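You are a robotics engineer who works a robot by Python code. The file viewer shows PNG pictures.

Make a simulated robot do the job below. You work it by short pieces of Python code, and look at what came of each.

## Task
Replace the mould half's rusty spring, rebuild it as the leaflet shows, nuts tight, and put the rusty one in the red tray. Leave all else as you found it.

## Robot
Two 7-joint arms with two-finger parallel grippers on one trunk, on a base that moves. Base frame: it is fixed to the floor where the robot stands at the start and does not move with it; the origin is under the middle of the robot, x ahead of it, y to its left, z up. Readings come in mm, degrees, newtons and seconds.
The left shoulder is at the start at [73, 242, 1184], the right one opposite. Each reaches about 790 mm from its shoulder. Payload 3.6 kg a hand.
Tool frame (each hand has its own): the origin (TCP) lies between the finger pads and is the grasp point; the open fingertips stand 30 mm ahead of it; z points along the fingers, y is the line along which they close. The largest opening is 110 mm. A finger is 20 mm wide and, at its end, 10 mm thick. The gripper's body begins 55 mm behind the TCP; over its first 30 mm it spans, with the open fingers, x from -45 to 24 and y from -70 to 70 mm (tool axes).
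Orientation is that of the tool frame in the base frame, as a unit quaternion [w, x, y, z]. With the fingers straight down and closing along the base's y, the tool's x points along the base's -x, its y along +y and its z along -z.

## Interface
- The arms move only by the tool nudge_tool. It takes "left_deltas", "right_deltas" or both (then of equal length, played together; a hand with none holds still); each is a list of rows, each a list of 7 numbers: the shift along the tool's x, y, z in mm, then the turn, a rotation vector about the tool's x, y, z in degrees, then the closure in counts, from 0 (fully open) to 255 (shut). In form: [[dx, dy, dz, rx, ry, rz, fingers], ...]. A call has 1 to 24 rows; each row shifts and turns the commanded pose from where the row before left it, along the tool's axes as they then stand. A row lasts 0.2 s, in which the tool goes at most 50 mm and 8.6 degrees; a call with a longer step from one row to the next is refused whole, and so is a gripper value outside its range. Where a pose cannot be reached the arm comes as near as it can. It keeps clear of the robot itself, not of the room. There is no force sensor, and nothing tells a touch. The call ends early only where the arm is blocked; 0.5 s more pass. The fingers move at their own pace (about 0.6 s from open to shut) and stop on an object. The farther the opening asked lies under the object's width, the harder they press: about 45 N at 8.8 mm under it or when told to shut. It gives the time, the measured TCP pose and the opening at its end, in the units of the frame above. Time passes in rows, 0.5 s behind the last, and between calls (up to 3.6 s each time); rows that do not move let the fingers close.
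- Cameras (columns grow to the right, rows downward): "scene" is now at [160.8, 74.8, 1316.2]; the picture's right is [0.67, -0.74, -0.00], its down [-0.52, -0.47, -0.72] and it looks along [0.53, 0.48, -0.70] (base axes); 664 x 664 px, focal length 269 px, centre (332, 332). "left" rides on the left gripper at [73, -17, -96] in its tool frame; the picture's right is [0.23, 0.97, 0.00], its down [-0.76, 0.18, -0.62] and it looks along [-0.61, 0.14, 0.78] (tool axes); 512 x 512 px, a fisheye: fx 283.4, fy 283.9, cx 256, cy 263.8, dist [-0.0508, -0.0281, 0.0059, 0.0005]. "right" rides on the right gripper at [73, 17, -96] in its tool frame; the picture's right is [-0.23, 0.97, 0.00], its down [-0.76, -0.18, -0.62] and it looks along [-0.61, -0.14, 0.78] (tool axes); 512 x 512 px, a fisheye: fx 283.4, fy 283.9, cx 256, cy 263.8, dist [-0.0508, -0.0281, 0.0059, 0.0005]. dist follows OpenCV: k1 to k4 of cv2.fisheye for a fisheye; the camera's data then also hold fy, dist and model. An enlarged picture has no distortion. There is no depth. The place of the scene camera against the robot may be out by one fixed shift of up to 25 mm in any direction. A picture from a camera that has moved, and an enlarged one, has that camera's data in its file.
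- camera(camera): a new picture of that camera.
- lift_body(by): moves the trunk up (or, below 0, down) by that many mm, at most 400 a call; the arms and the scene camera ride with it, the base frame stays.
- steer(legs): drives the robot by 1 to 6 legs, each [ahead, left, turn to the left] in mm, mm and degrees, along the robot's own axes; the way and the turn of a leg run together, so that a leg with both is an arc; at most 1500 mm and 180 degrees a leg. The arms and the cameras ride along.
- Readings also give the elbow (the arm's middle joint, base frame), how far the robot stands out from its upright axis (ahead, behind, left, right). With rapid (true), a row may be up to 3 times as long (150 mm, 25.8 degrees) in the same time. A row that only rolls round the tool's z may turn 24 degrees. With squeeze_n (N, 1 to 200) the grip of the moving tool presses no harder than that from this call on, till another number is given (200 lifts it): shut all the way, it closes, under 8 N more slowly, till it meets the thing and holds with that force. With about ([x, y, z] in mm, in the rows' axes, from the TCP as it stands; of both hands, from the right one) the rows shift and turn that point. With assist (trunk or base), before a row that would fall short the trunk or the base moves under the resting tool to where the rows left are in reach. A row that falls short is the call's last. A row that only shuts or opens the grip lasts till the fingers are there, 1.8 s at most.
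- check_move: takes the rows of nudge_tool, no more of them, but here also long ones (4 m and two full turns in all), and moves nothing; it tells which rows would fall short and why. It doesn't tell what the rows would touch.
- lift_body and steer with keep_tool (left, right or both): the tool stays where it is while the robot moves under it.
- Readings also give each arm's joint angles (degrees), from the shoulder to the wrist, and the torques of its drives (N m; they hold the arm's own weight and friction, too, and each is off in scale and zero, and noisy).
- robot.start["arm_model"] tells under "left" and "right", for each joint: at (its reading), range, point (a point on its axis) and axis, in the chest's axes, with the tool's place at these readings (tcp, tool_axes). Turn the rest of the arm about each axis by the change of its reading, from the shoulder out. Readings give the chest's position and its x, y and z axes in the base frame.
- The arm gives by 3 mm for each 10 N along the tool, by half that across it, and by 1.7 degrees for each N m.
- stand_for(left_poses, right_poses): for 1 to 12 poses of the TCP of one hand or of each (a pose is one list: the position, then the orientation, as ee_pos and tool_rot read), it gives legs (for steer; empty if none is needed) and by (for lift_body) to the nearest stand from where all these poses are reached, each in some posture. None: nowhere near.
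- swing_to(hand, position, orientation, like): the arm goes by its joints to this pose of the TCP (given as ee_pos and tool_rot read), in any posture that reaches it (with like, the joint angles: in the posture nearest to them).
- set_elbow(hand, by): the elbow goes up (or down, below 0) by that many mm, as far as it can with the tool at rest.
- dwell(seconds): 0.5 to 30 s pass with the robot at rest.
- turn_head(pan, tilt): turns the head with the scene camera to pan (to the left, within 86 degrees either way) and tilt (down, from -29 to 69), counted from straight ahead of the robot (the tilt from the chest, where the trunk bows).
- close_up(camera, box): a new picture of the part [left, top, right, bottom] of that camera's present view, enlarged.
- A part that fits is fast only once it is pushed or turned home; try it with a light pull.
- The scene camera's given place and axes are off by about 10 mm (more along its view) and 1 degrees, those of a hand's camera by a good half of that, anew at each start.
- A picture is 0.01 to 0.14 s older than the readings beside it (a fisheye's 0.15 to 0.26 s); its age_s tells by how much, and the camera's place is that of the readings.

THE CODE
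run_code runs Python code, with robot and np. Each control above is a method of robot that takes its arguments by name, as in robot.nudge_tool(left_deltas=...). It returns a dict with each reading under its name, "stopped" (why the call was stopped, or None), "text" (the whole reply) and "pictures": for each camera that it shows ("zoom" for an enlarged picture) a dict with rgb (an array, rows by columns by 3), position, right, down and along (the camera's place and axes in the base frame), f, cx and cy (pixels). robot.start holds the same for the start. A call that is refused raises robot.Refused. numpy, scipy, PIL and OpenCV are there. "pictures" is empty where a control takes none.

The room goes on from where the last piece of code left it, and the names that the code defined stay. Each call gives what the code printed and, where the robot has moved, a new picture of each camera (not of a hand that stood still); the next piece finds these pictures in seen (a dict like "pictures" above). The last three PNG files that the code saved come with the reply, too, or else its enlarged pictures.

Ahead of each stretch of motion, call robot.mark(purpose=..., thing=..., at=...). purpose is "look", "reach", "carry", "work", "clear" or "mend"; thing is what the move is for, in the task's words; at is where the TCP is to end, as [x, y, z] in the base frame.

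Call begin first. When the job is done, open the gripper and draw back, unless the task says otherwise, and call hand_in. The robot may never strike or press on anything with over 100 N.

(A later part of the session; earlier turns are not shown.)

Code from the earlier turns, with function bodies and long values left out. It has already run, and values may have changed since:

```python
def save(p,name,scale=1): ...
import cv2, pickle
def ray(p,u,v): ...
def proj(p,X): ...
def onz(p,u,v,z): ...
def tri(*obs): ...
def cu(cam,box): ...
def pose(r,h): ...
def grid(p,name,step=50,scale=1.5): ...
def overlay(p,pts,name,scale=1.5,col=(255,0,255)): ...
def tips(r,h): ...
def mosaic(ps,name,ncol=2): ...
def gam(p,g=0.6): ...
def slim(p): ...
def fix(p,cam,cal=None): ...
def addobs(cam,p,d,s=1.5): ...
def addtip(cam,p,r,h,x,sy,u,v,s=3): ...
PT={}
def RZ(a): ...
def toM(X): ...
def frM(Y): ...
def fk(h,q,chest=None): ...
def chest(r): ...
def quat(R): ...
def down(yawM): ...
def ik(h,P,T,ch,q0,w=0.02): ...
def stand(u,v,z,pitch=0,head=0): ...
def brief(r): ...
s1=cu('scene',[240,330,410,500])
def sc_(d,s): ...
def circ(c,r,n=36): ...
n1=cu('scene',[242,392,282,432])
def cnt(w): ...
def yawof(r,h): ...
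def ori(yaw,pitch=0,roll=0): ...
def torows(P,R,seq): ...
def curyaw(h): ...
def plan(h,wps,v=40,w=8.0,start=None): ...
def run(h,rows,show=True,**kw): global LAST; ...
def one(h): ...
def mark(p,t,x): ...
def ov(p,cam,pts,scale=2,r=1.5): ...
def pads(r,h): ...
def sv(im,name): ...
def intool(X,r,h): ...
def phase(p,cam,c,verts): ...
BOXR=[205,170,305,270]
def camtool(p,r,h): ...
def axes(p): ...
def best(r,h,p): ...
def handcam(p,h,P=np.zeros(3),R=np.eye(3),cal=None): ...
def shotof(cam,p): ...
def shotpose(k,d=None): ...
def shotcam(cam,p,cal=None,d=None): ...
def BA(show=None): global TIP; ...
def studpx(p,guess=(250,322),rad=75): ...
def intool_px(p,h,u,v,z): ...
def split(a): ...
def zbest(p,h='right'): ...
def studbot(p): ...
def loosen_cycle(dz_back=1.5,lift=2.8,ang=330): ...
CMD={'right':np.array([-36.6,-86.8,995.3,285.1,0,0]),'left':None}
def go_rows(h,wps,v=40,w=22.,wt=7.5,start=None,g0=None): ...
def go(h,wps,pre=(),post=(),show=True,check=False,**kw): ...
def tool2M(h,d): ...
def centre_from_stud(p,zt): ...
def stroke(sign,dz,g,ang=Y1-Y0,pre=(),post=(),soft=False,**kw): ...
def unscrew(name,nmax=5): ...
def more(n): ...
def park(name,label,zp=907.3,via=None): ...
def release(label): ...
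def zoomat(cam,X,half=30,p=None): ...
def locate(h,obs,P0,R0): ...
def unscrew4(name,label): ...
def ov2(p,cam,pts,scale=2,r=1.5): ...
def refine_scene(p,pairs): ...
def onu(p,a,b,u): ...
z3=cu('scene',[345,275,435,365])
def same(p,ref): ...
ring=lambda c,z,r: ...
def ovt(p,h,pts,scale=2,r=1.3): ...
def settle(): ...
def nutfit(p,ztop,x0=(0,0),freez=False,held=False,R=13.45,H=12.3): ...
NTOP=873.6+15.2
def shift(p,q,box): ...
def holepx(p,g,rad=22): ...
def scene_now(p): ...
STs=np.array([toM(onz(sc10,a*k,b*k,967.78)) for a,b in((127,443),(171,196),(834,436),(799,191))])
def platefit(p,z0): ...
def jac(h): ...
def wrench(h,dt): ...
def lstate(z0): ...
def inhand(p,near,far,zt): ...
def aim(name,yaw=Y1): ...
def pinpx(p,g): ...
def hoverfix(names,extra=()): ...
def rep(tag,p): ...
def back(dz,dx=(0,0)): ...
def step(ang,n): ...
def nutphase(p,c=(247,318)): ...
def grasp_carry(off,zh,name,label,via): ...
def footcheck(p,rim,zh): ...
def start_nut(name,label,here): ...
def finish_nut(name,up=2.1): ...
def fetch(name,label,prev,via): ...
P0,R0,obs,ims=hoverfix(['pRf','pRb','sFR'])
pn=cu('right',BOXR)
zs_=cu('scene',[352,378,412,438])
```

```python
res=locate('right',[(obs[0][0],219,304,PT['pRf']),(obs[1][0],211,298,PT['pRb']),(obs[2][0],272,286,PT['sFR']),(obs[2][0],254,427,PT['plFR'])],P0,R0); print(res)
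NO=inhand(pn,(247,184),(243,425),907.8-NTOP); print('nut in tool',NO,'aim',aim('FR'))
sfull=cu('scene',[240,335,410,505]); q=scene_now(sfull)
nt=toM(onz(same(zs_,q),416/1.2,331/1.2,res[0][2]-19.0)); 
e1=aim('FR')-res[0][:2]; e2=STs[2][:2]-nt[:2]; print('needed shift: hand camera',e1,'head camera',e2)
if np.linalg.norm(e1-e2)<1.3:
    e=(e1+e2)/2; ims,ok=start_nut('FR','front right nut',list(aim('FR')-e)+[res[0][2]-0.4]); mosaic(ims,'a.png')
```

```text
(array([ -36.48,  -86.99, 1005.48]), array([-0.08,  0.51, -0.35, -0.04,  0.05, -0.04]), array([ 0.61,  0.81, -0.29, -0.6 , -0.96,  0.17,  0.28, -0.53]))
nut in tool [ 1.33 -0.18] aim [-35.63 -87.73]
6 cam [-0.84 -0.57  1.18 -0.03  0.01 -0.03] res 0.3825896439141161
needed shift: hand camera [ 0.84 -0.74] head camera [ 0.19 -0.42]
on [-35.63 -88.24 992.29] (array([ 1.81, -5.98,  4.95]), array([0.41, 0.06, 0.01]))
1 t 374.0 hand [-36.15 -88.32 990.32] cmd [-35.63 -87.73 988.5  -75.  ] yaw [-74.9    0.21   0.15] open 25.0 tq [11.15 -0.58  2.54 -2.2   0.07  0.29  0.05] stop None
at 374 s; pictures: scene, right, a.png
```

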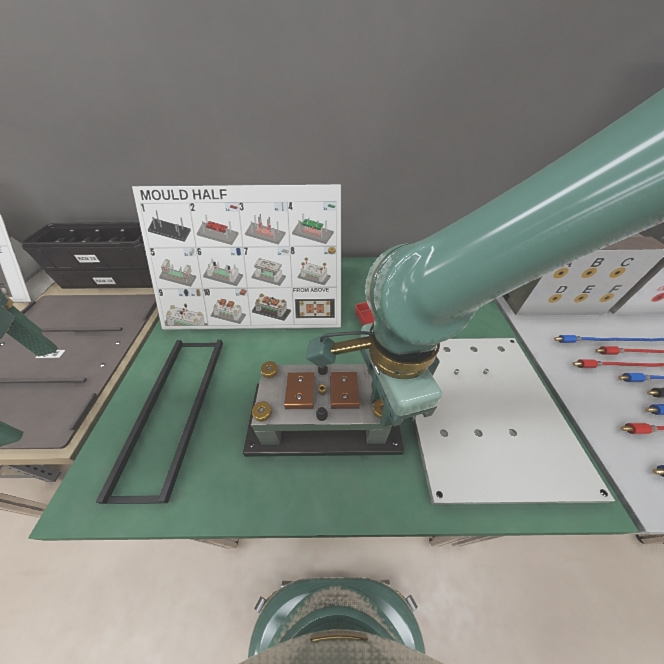

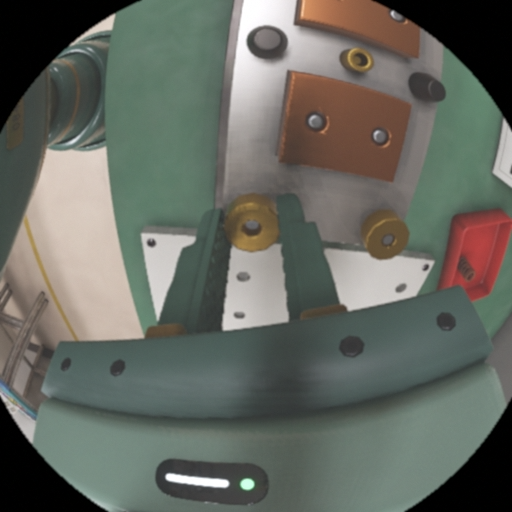

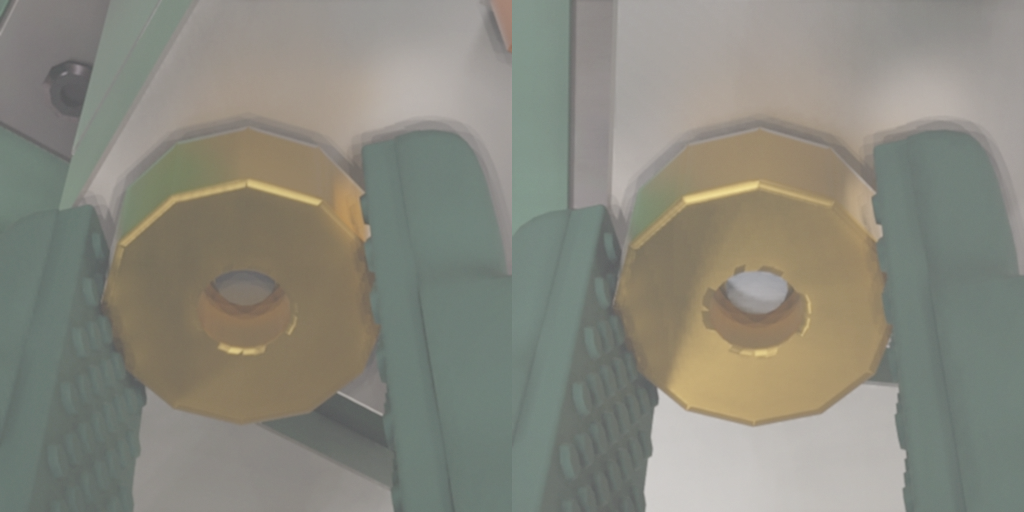

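```python
ims=finish_nut('FR',up=2.3); mosaic(ims,'a.png')
```

```text
2 t 382.5 hand [-36.81 -86.34 987.94] cmd [-36.7  -86.91 989.45 -75.  ] yaw [-75.15   0.     0.  ] open 25.0 tq [12.35  0.52  3.59 -1.88  0.22  0.08  0.04] stop None
3 t 391.4 hand [-36.85 -86.77 987.94] cmd [-36.7  -86.91 988.3  -75.  ] yaw [-75.41   0.16   0.05] open 25.0 tq [12.65  0.12  3.13 -2.42  0.25  0.12  0.04] stop None
4 t 400.5 hand [-37.34 -86.41 985.54] cmd [-36.7  -86.91 987.5  -17.  ] yaw [-16.74   0.11   0.12] open 25.1 tq [14.78  0.44  4.87 -4.36 -0.49 -0.14  0.14] stop None
   phase (np.float64(14.2), 0.036)
cmd yaw -25 lag 0.9 tq7 0.44 open 25.9 z 985.0 None
   phase (np.float64(11.9), 0.021)
cmd yaw -33 lag 0.3 tq7 0.28 open 25.8 z 985.0 None
   phase (np.float64(3.5), 0.024)
pads slip by 8.4
at 402 s; pictures: scene, right, a.png
```

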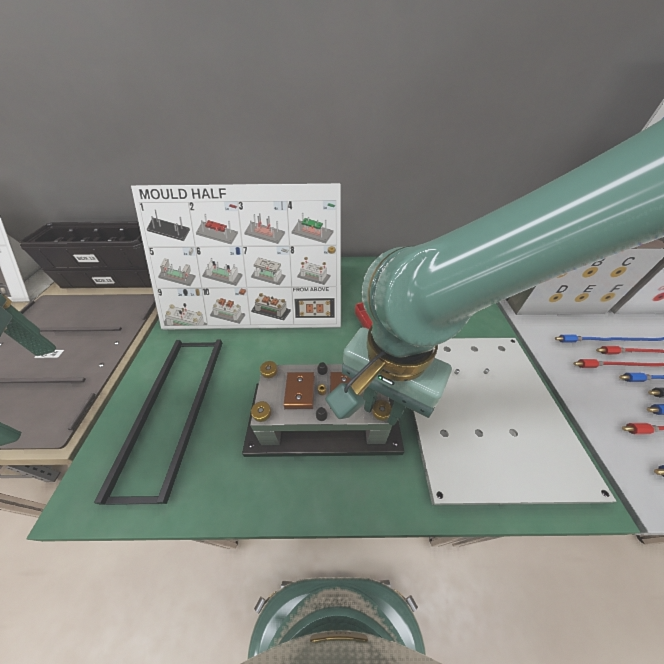

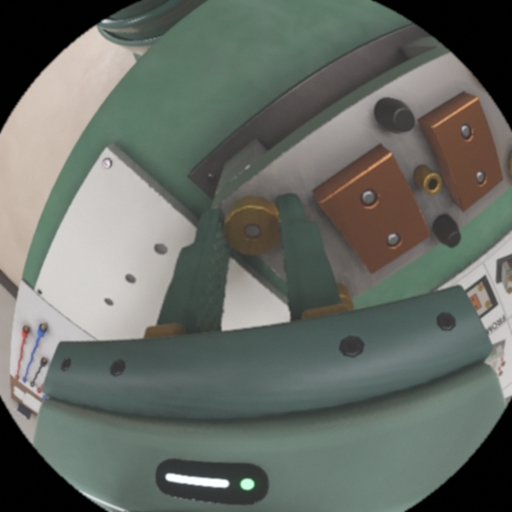

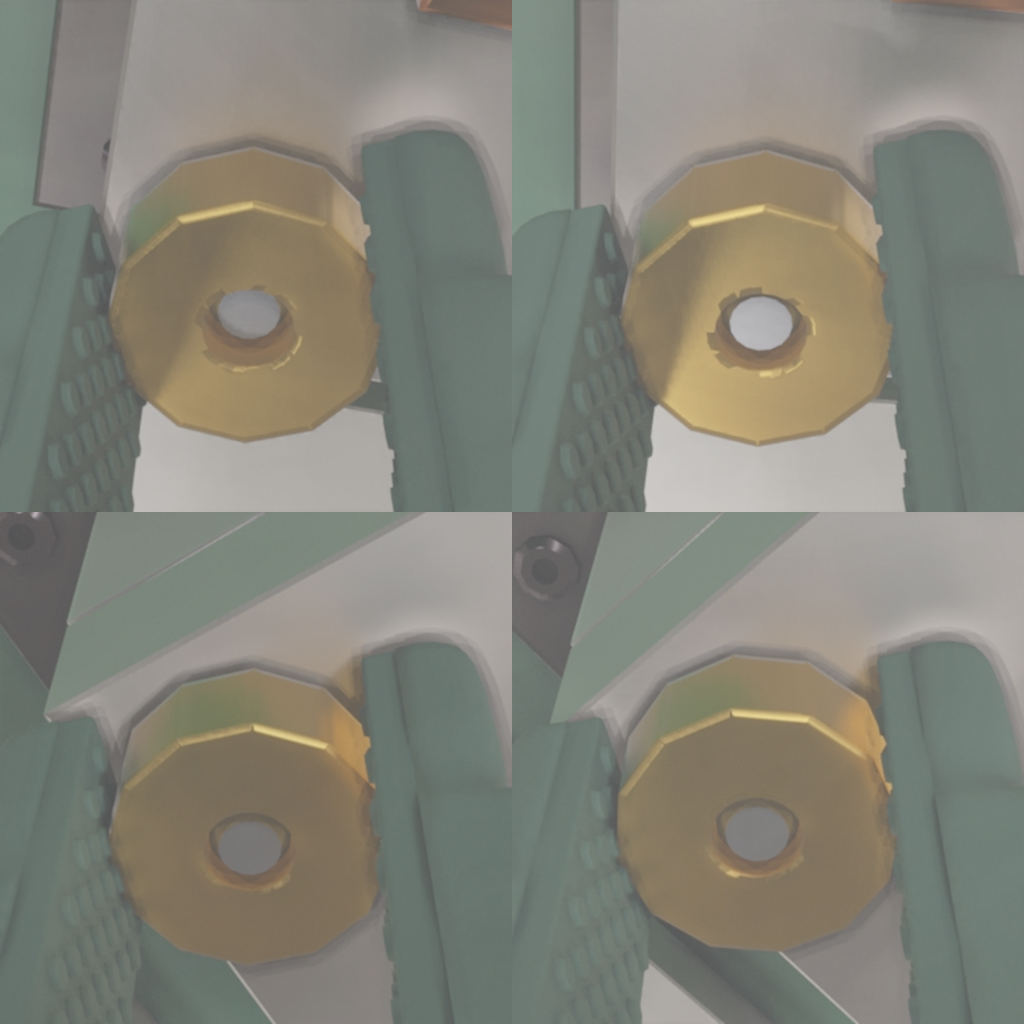

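```python
mark('clear','front right nut',(-70,-290,1090))
run('right',[[0]*6+[cnt(36)]],show=False)
c=CMD['right'].copy()
w=[((c[0],c[1],1015,c[3]),cnt(38)),((-50,-170,1065,-20),0),((-70,-290,1090,0),0)]
go('right',w,v=[18,40,40],w=6,check=True)
go('right',w,v=[18,40,40],w=6); settle(); one('left')
f1=cu('scene',[240,330,410,500]); f2=cu('scene',[345,275,435,365])
mosaic([s1,f1],'a.png'); mosaic([z3,f2],'b.png')
```

```text
9 every row is in reach
t=405.1 right M=[ -69.55 -288.48 1088.4 ] ypr=[-0.05 -0.19  0.43] open=110.0 q=[ 148.   65. -124.  134.  144. -102.   95.] tq=[ 9.25 -6.06  4.38 -2.97  0.02 -0.02  0.05]
t=405.6 left M=[ -49.99  330.39 1080.7 ] ypr=[-69.98  -0.1    0.05] open=110.0 q=[ 126.   80. -102.  127.  146. -123.   21.] tq=[ 8.43 -4.62  5.05 -1.39  0.06  0.03  0.1 ]
at 406 s; pictures: scene, right, a.png, b.png
```

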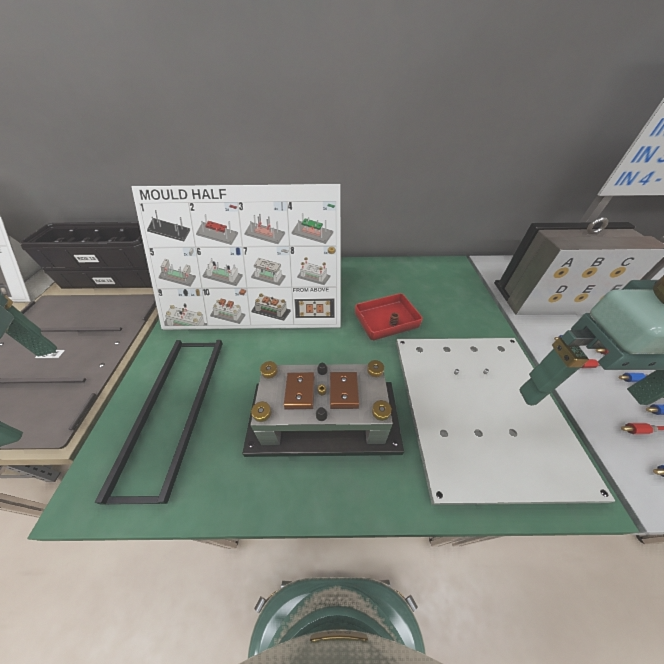

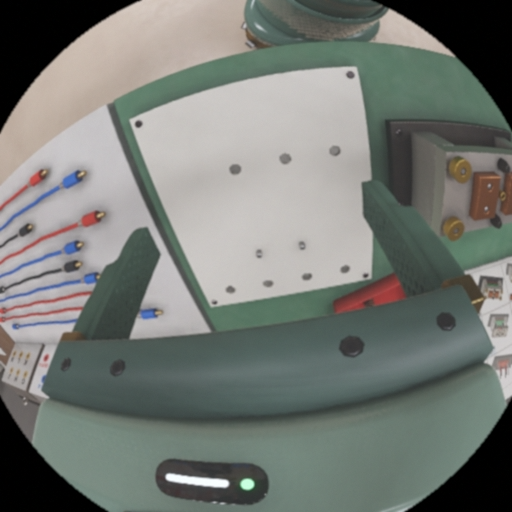

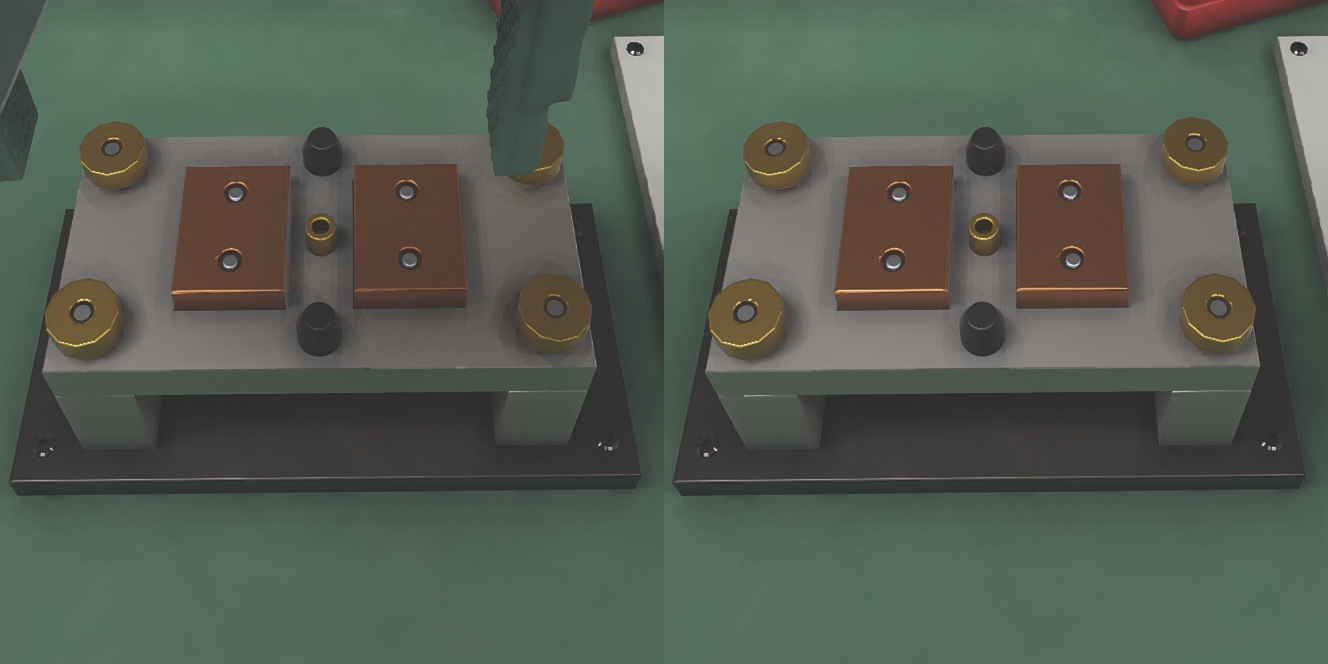

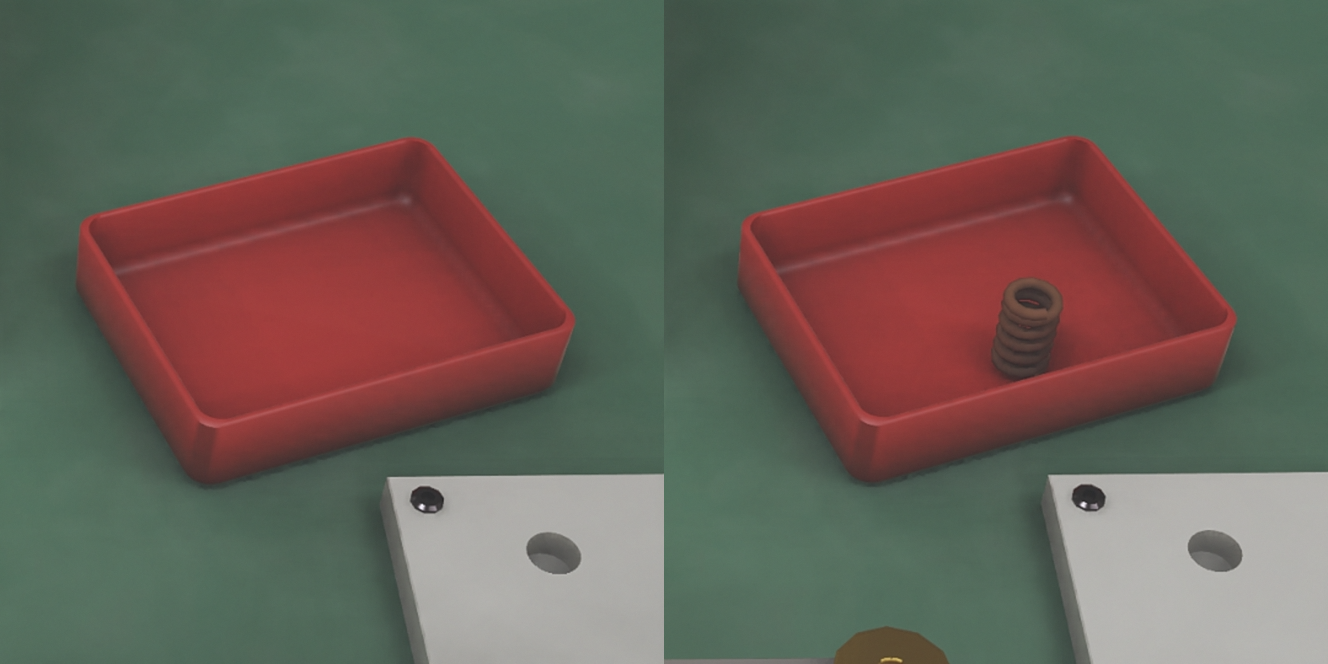

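```python
for n,b in (('FL',(40,275,128,365)),('BL',(74,116,152,194)),('FR',(512,268,598,358)),('plate corner',(25,355,70,400)),('insL',(165,270,215,320)),('insR',(430,270,480,320)),('dowelF',(292,296,348,360)),('bush',(300,208,342,260)),('screw',(28,430,60,462))): print(n,shift(s1,f1,b))
g=[cu('scene',b) for b in([242,392,282,432],[248,350,288,390],[362,390,402,430],[356,349,396,389])]
mosaic([n1]+g[:1],'a.png'); mosaic([cv2.resize(p['rgb'],(450,450)) for p in g[1:]],'b.png',3)
```

```text
FL (array([-0.58,  0.25], dtype=float32), 0.93)
BL (array([-0.53,  0.15], dtype=float32), 0.93)
FR (array([-0.66,  0.01], dtype=float32), 0.9)
plate corner (array([-0.7 , -0.05], dtype=float32), 0.97)
insL (array([-0.67, -0.27], dtype=float32), 0.96)
insR (array([-2.07, -0.04], dtype=float32), 0.9)
dowelF (array([-0.84, -0.32], dtype=float32), 0.95)
bush (array([-0.72, -0.19], dtype=float32), 0.96)
screw (array([-0.37,  0.18], dtype=float32), 0.96)
at 406 s; pictures: a.png, b.png
```

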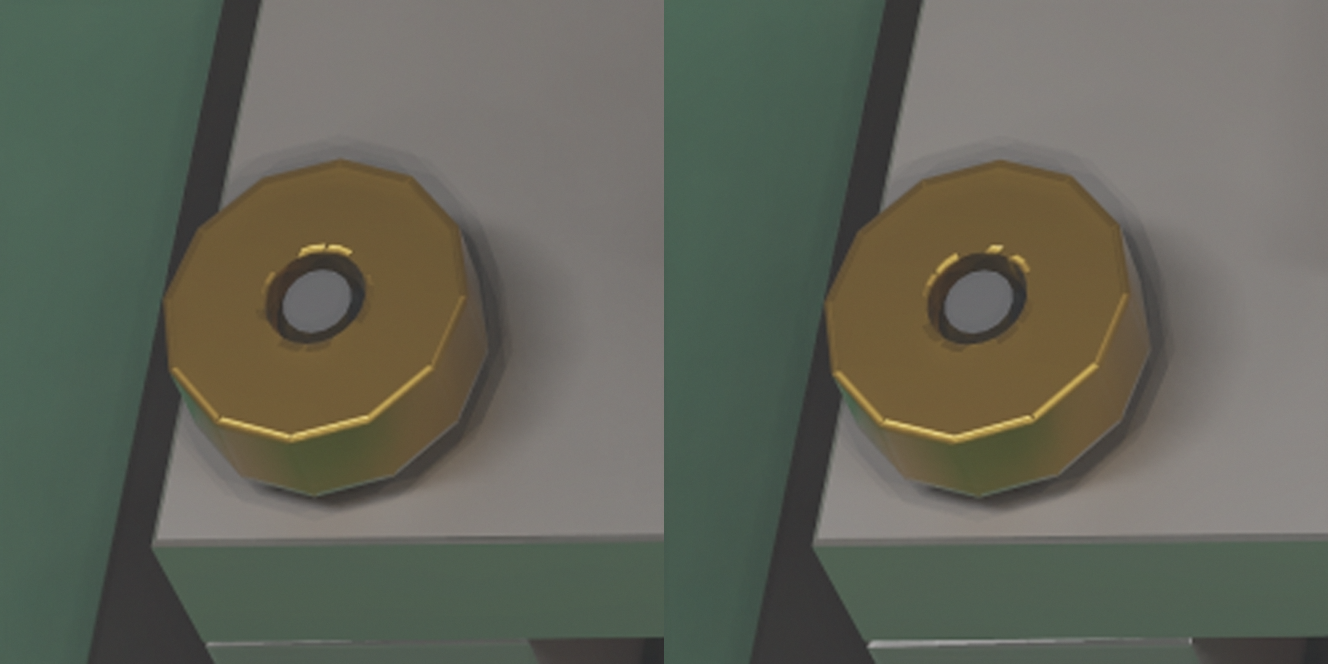

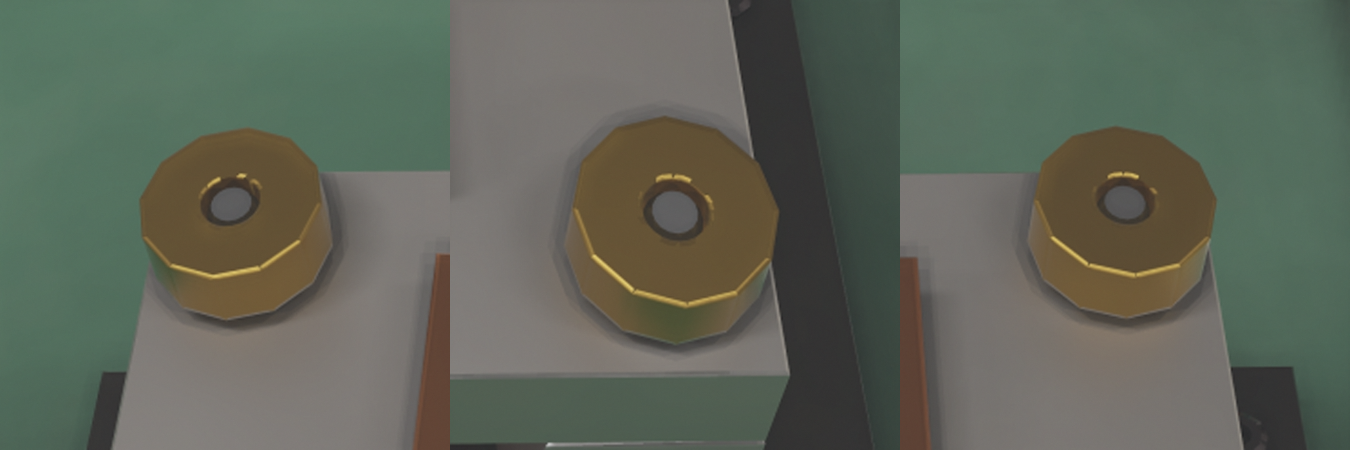

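Request:
hand_in()

```text
Handed in.
```

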